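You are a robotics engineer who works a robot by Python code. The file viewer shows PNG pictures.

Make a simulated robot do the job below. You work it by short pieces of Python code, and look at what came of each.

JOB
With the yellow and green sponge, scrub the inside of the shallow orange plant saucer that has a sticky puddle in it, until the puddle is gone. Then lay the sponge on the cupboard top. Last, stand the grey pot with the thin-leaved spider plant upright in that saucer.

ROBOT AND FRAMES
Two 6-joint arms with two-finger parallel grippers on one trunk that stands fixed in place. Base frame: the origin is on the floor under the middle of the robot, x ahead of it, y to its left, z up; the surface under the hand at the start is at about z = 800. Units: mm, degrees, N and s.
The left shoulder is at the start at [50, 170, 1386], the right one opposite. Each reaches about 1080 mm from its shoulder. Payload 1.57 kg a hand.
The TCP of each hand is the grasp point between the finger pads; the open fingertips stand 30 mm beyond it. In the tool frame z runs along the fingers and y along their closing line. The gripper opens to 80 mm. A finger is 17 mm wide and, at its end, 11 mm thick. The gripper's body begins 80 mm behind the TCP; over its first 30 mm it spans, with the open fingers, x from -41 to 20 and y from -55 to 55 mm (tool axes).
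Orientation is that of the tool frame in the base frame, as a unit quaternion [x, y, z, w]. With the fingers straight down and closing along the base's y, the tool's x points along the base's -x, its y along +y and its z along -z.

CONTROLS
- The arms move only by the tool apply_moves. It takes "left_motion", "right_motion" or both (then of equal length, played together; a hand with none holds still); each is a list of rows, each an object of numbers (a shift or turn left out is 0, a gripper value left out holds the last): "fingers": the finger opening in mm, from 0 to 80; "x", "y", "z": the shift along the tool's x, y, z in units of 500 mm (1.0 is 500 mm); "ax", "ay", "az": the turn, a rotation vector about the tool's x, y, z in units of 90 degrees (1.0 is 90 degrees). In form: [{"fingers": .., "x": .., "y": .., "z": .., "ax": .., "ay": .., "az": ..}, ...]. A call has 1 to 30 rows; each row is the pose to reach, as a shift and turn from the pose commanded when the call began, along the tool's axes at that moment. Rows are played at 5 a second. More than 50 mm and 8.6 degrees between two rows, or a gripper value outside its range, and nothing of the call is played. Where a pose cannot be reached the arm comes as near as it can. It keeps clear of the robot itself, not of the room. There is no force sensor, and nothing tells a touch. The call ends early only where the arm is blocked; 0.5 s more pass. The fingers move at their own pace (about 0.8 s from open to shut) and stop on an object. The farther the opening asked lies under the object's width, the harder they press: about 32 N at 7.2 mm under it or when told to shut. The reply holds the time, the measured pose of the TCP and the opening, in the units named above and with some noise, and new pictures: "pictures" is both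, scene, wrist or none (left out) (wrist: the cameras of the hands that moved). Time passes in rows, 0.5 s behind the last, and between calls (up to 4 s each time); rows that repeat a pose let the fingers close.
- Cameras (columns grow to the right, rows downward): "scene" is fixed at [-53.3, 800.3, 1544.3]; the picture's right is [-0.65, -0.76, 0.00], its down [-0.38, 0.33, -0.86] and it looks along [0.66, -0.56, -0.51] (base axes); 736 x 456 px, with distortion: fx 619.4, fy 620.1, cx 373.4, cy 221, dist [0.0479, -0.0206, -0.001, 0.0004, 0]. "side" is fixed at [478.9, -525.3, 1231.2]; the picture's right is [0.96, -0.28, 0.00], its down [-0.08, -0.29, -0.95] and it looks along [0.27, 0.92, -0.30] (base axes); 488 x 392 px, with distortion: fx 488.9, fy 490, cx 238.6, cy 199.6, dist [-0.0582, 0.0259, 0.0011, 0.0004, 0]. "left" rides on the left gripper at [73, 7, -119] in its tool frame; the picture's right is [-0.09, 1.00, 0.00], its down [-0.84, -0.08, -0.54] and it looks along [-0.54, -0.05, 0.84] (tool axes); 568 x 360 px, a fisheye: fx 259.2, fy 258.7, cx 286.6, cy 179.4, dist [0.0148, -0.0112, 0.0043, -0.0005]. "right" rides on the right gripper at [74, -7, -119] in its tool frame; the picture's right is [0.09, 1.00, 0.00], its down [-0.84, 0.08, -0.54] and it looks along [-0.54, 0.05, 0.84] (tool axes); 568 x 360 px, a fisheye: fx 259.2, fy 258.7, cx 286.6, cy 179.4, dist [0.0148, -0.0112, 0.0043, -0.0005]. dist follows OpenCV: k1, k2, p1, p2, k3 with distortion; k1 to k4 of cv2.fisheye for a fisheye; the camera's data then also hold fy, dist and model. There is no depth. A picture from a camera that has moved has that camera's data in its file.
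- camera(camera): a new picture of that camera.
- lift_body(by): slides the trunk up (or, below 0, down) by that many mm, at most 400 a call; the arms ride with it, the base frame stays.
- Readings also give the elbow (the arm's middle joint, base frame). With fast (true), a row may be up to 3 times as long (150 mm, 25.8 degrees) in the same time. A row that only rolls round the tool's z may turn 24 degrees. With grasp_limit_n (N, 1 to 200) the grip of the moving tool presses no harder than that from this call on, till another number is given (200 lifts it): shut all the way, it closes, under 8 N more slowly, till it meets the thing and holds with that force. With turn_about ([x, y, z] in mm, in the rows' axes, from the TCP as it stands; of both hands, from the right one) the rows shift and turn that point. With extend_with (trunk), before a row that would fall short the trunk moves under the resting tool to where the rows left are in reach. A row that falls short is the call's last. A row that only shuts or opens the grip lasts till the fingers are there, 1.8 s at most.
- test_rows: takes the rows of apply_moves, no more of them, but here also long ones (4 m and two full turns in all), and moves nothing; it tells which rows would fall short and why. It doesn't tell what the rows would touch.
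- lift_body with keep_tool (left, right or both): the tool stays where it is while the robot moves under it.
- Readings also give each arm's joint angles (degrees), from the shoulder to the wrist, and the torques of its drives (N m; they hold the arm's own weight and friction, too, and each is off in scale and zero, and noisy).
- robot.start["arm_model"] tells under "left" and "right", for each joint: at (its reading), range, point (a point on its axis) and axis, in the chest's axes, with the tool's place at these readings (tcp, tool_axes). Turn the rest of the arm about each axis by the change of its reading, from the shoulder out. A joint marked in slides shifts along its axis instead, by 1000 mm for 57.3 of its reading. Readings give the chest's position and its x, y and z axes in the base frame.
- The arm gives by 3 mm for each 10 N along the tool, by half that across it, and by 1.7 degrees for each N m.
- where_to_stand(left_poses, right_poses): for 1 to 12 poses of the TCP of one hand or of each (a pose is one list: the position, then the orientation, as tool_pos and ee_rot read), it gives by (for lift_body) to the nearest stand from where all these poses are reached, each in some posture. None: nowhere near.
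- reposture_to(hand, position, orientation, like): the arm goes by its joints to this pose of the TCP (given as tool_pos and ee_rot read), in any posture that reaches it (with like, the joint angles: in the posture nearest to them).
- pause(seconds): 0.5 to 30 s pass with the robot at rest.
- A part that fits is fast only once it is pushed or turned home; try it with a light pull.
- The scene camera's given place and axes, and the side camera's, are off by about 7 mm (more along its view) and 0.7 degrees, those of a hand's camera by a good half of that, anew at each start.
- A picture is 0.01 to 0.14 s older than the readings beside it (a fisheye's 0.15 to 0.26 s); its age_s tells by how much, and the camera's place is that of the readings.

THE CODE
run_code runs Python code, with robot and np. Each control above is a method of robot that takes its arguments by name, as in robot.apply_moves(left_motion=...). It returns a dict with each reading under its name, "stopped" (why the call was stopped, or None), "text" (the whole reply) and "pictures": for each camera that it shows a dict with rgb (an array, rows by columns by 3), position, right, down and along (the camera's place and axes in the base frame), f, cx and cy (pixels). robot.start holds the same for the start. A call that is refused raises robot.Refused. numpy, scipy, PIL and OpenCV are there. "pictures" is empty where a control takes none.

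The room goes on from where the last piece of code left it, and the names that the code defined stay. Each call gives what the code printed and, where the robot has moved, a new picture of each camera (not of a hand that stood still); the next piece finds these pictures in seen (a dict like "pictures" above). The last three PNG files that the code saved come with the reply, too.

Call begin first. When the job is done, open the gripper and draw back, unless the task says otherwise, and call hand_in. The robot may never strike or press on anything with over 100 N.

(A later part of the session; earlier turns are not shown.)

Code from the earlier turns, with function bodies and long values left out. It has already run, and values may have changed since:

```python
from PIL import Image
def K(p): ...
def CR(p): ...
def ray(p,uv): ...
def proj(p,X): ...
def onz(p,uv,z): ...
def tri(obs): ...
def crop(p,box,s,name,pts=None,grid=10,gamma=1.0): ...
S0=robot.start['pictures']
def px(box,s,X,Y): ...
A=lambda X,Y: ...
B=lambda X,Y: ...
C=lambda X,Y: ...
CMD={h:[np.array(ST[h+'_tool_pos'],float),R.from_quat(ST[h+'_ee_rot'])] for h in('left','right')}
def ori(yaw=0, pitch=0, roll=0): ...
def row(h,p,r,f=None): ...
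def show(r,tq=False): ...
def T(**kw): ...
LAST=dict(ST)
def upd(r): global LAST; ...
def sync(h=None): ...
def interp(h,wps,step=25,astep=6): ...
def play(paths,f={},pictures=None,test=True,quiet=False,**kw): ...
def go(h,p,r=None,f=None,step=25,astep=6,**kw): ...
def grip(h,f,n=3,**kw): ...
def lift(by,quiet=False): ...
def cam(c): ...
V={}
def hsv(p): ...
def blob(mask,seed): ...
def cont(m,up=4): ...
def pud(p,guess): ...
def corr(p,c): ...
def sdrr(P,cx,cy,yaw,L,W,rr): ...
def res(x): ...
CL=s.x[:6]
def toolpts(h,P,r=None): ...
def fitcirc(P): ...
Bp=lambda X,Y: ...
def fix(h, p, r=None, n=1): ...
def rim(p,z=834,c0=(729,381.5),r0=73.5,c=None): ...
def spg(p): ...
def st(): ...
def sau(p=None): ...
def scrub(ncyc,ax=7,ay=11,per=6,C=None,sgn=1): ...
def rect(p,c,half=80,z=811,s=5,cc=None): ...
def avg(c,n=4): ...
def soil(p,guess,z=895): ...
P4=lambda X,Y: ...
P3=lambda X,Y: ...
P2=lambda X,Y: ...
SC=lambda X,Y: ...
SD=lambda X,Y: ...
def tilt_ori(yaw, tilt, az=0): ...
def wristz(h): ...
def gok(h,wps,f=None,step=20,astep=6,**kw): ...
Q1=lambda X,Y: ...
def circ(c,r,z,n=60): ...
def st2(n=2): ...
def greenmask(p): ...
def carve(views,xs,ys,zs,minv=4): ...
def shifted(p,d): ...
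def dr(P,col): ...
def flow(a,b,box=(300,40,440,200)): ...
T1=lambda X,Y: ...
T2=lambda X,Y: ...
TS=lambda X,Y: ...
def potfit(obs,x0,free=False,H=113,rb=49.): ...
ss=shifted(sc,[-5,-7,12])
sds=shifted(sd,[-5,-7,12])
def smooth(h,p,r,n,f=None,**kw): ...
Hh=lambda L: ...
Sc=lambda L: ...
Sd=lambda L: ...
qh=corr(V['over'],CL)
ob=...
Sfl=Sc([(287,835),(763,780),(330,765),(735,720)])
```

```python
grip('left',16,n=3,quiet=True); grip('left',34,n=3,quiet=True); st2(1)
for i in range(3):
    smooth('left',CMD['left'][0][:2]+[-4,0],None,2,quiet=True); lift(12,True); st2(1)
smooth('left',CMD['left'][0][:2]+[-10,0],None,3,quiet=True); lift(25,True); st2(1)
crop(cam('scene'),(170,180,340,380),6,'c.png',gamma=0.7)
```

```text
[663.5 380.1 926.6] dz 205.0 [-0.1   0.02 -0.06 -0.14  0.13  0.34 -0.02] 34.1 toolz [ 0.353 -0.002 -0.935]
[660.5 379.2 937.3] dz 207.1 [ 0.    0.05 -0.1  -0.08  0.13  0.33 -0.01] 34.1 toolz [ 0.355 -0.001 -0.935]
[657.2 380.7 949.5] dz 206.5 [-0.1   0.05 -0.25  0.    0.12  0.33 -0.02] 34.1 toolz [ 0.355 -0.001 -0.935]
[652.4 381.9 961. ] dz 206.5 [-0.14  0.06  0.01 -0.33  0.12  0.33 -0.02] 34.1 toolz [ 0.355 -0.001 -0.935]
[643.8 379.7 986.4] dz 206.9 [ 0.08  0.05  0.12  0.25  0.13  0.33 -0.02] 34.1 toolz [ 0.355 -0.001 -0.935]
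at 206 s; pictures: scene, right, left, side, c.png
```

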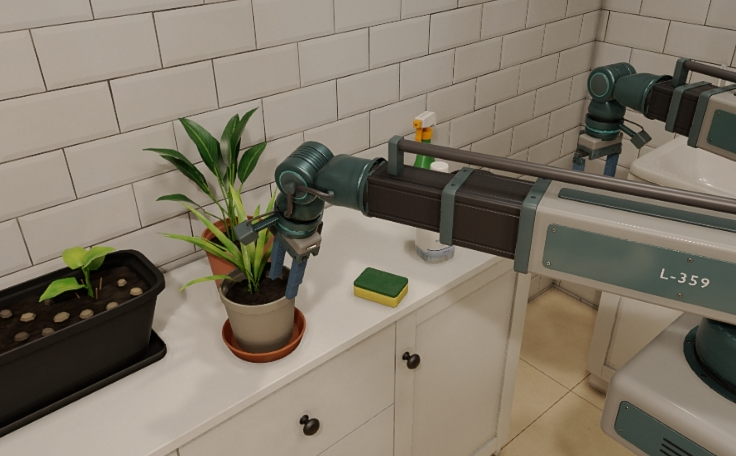

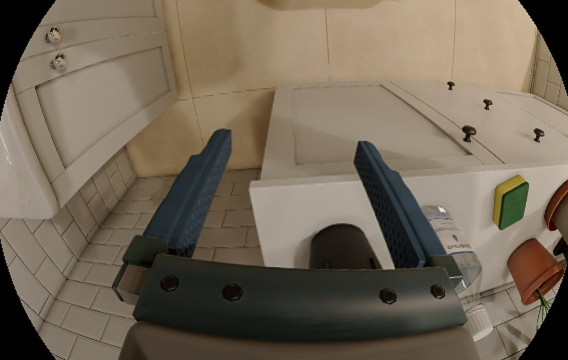

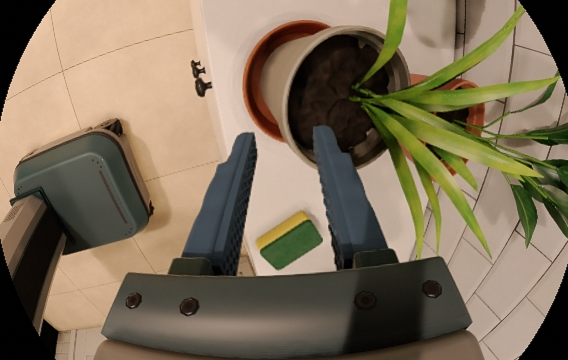

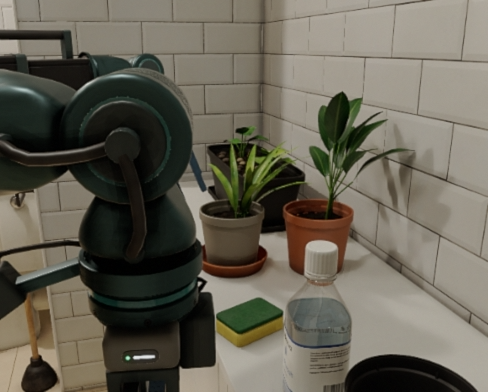

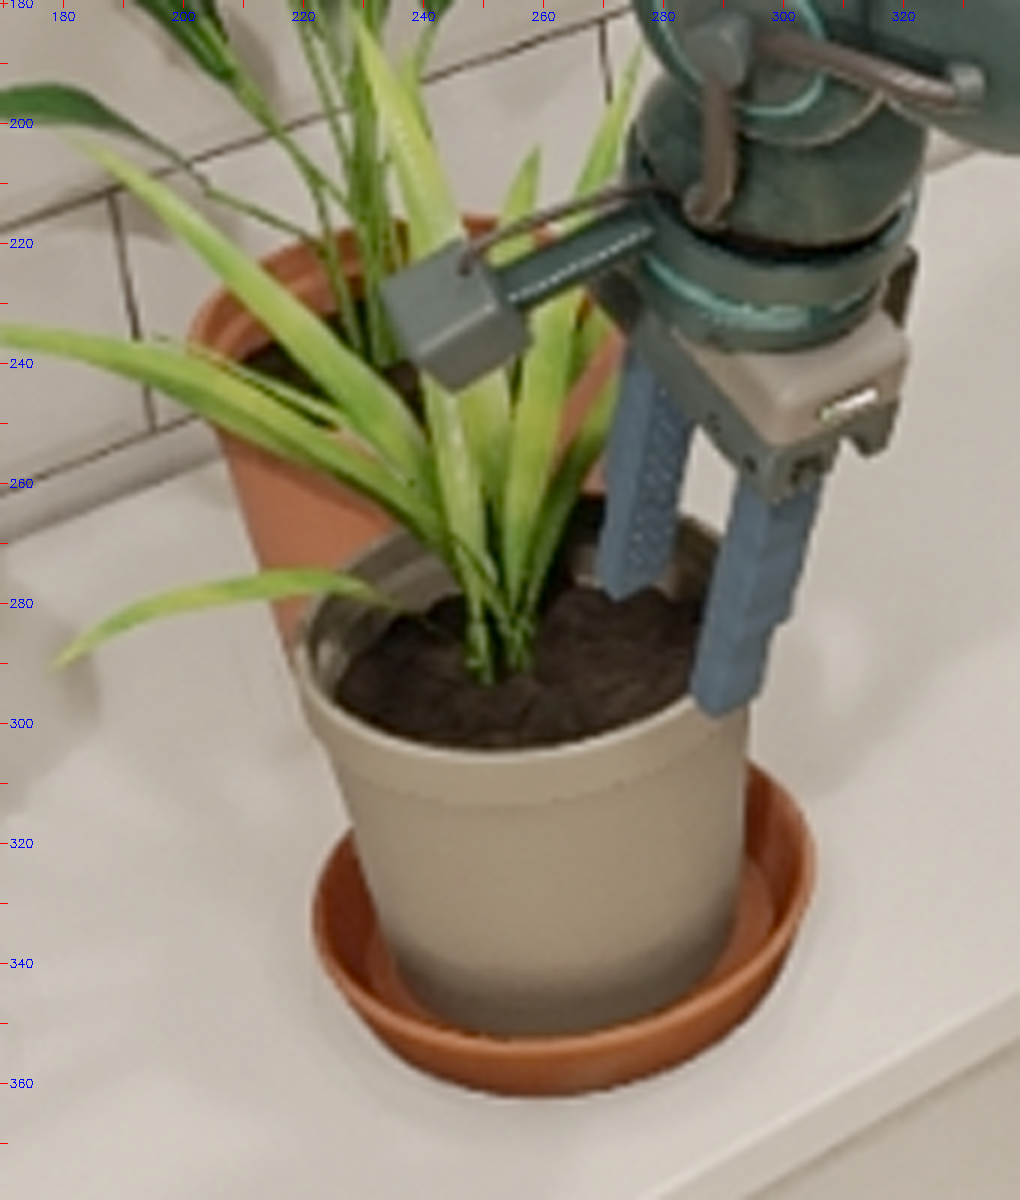

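```python
smooth('left',[590,360],tilt_ori(-90,10),8,quiet=True)
lift(180,True)
gok('left',[([560,300],ori(0))],f=80)
robot.pause(seconds=3)
e=avg('scene'); es=avg('side')
d=np.abs(e['rgb'].astype(int)-S0['scene']['rgb']).max(2)
Image.fromarray(np.vstack([S0['scene']['rgb'],e['rgb'],np.repeat(np.clip(d*3,0,255)[...,None],3,2).astype(np.uint8)])).save('a.png')
crop(es,(170,110,370,360),5,'b.png',gamma=0.8)
print(sau(e))
```

```text
t 214.3 stopped None chest [1.7, -0.0, 1372.3]
  left [560.3, 297.4, 1151.8] [-0.003, 1.0, 0.0, -0.002] w 79.7 q [14.0, 0.0, 3.3, 3.9, 0.0, -90.2, -13.7] 
  right [500.1, -261.0, 1153.6] [0.085, 0.996, 0.002, 0.0] w 79.9 q [11.6, 0.0, 1.7, 1.7, 0.3, -90.0, -1.9] 
((array([722.8, 392.4,  72.7]), np.float64(0.65)), 46)
at 217 s; pictures: scene, right, left, side, a.png, b.png
```

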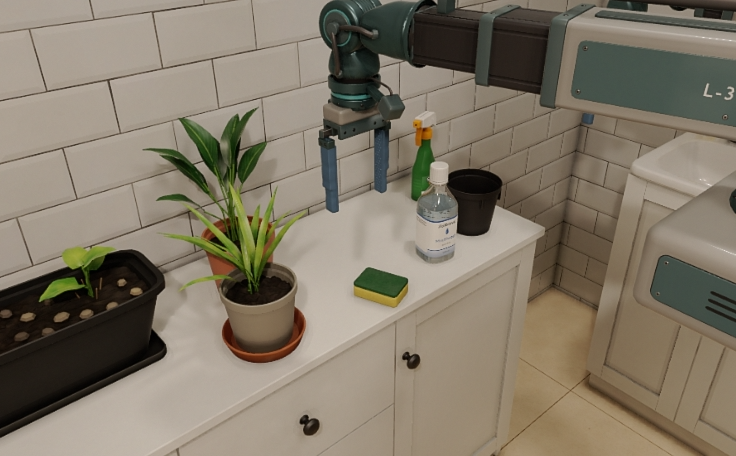

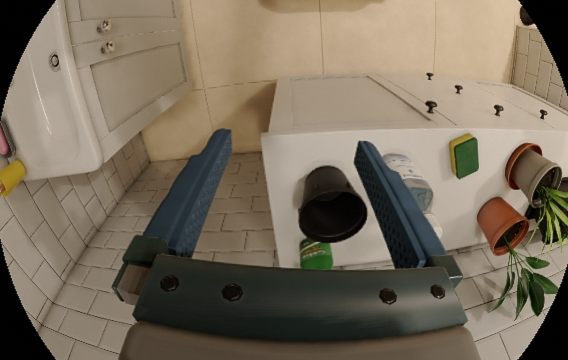

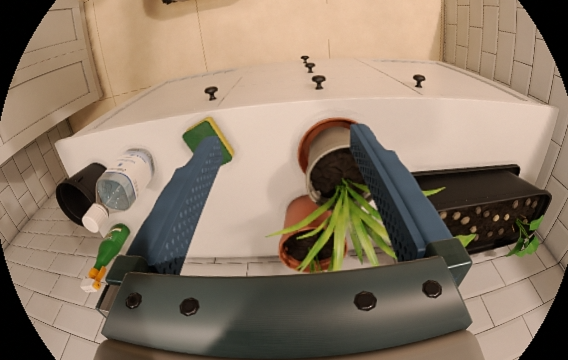

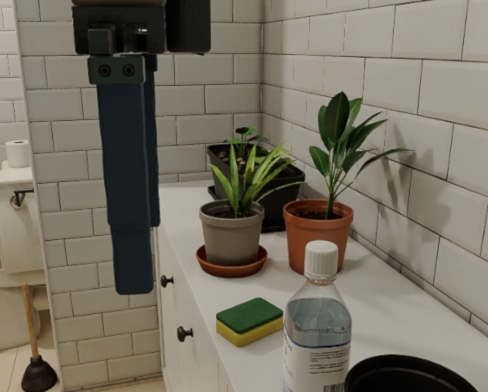

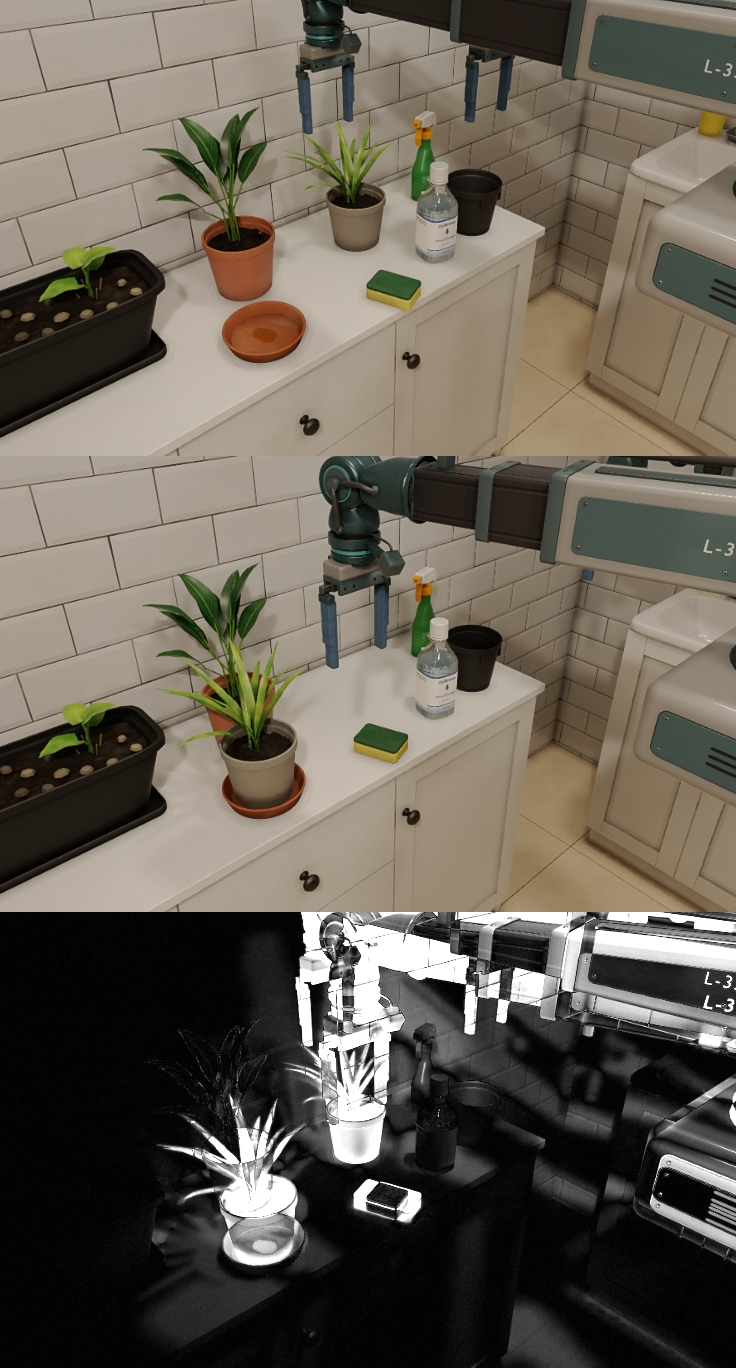

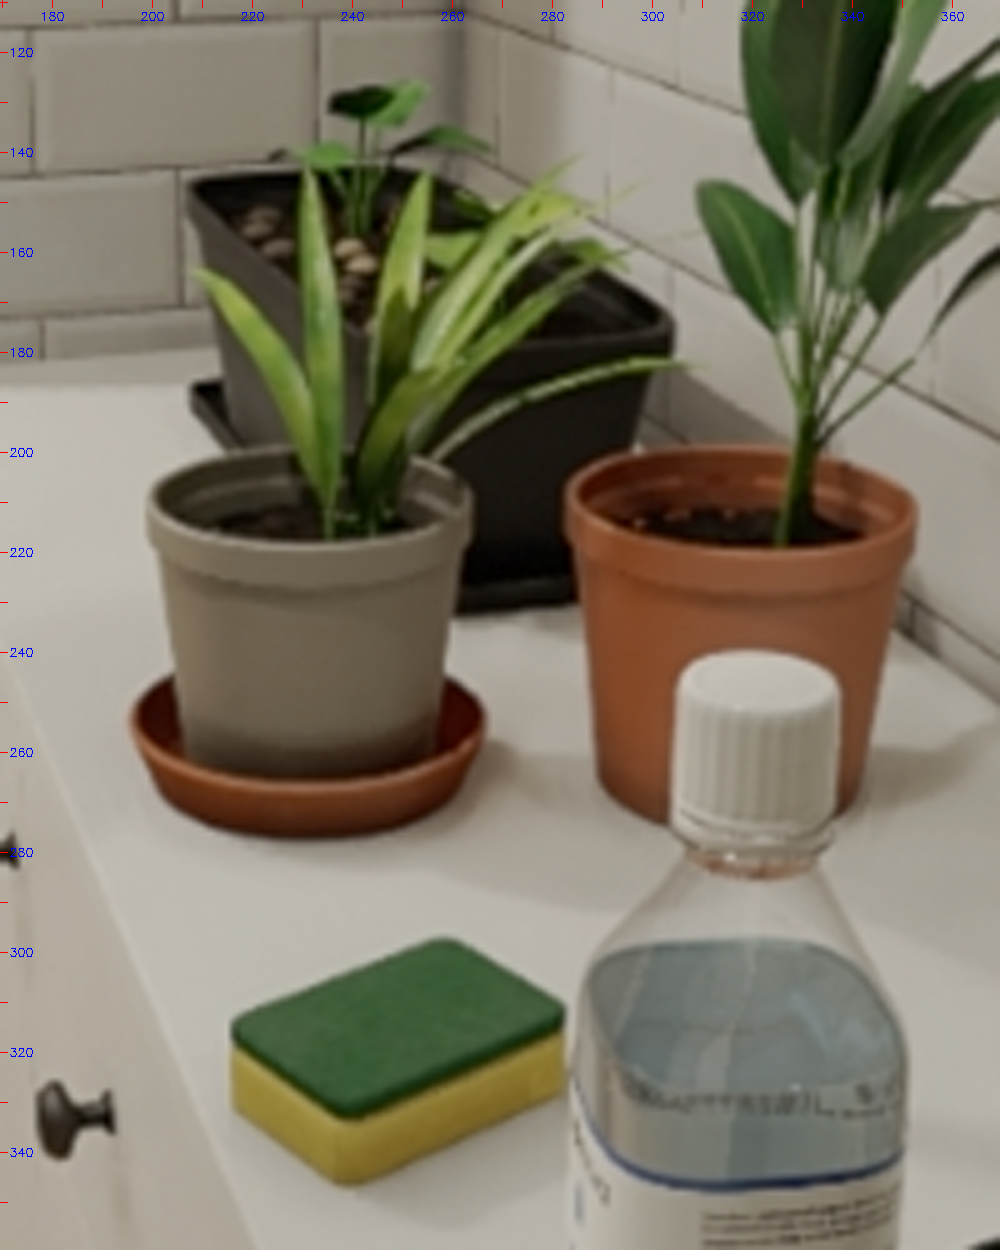

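Request:
hand_in()

```text
Handed in.
```

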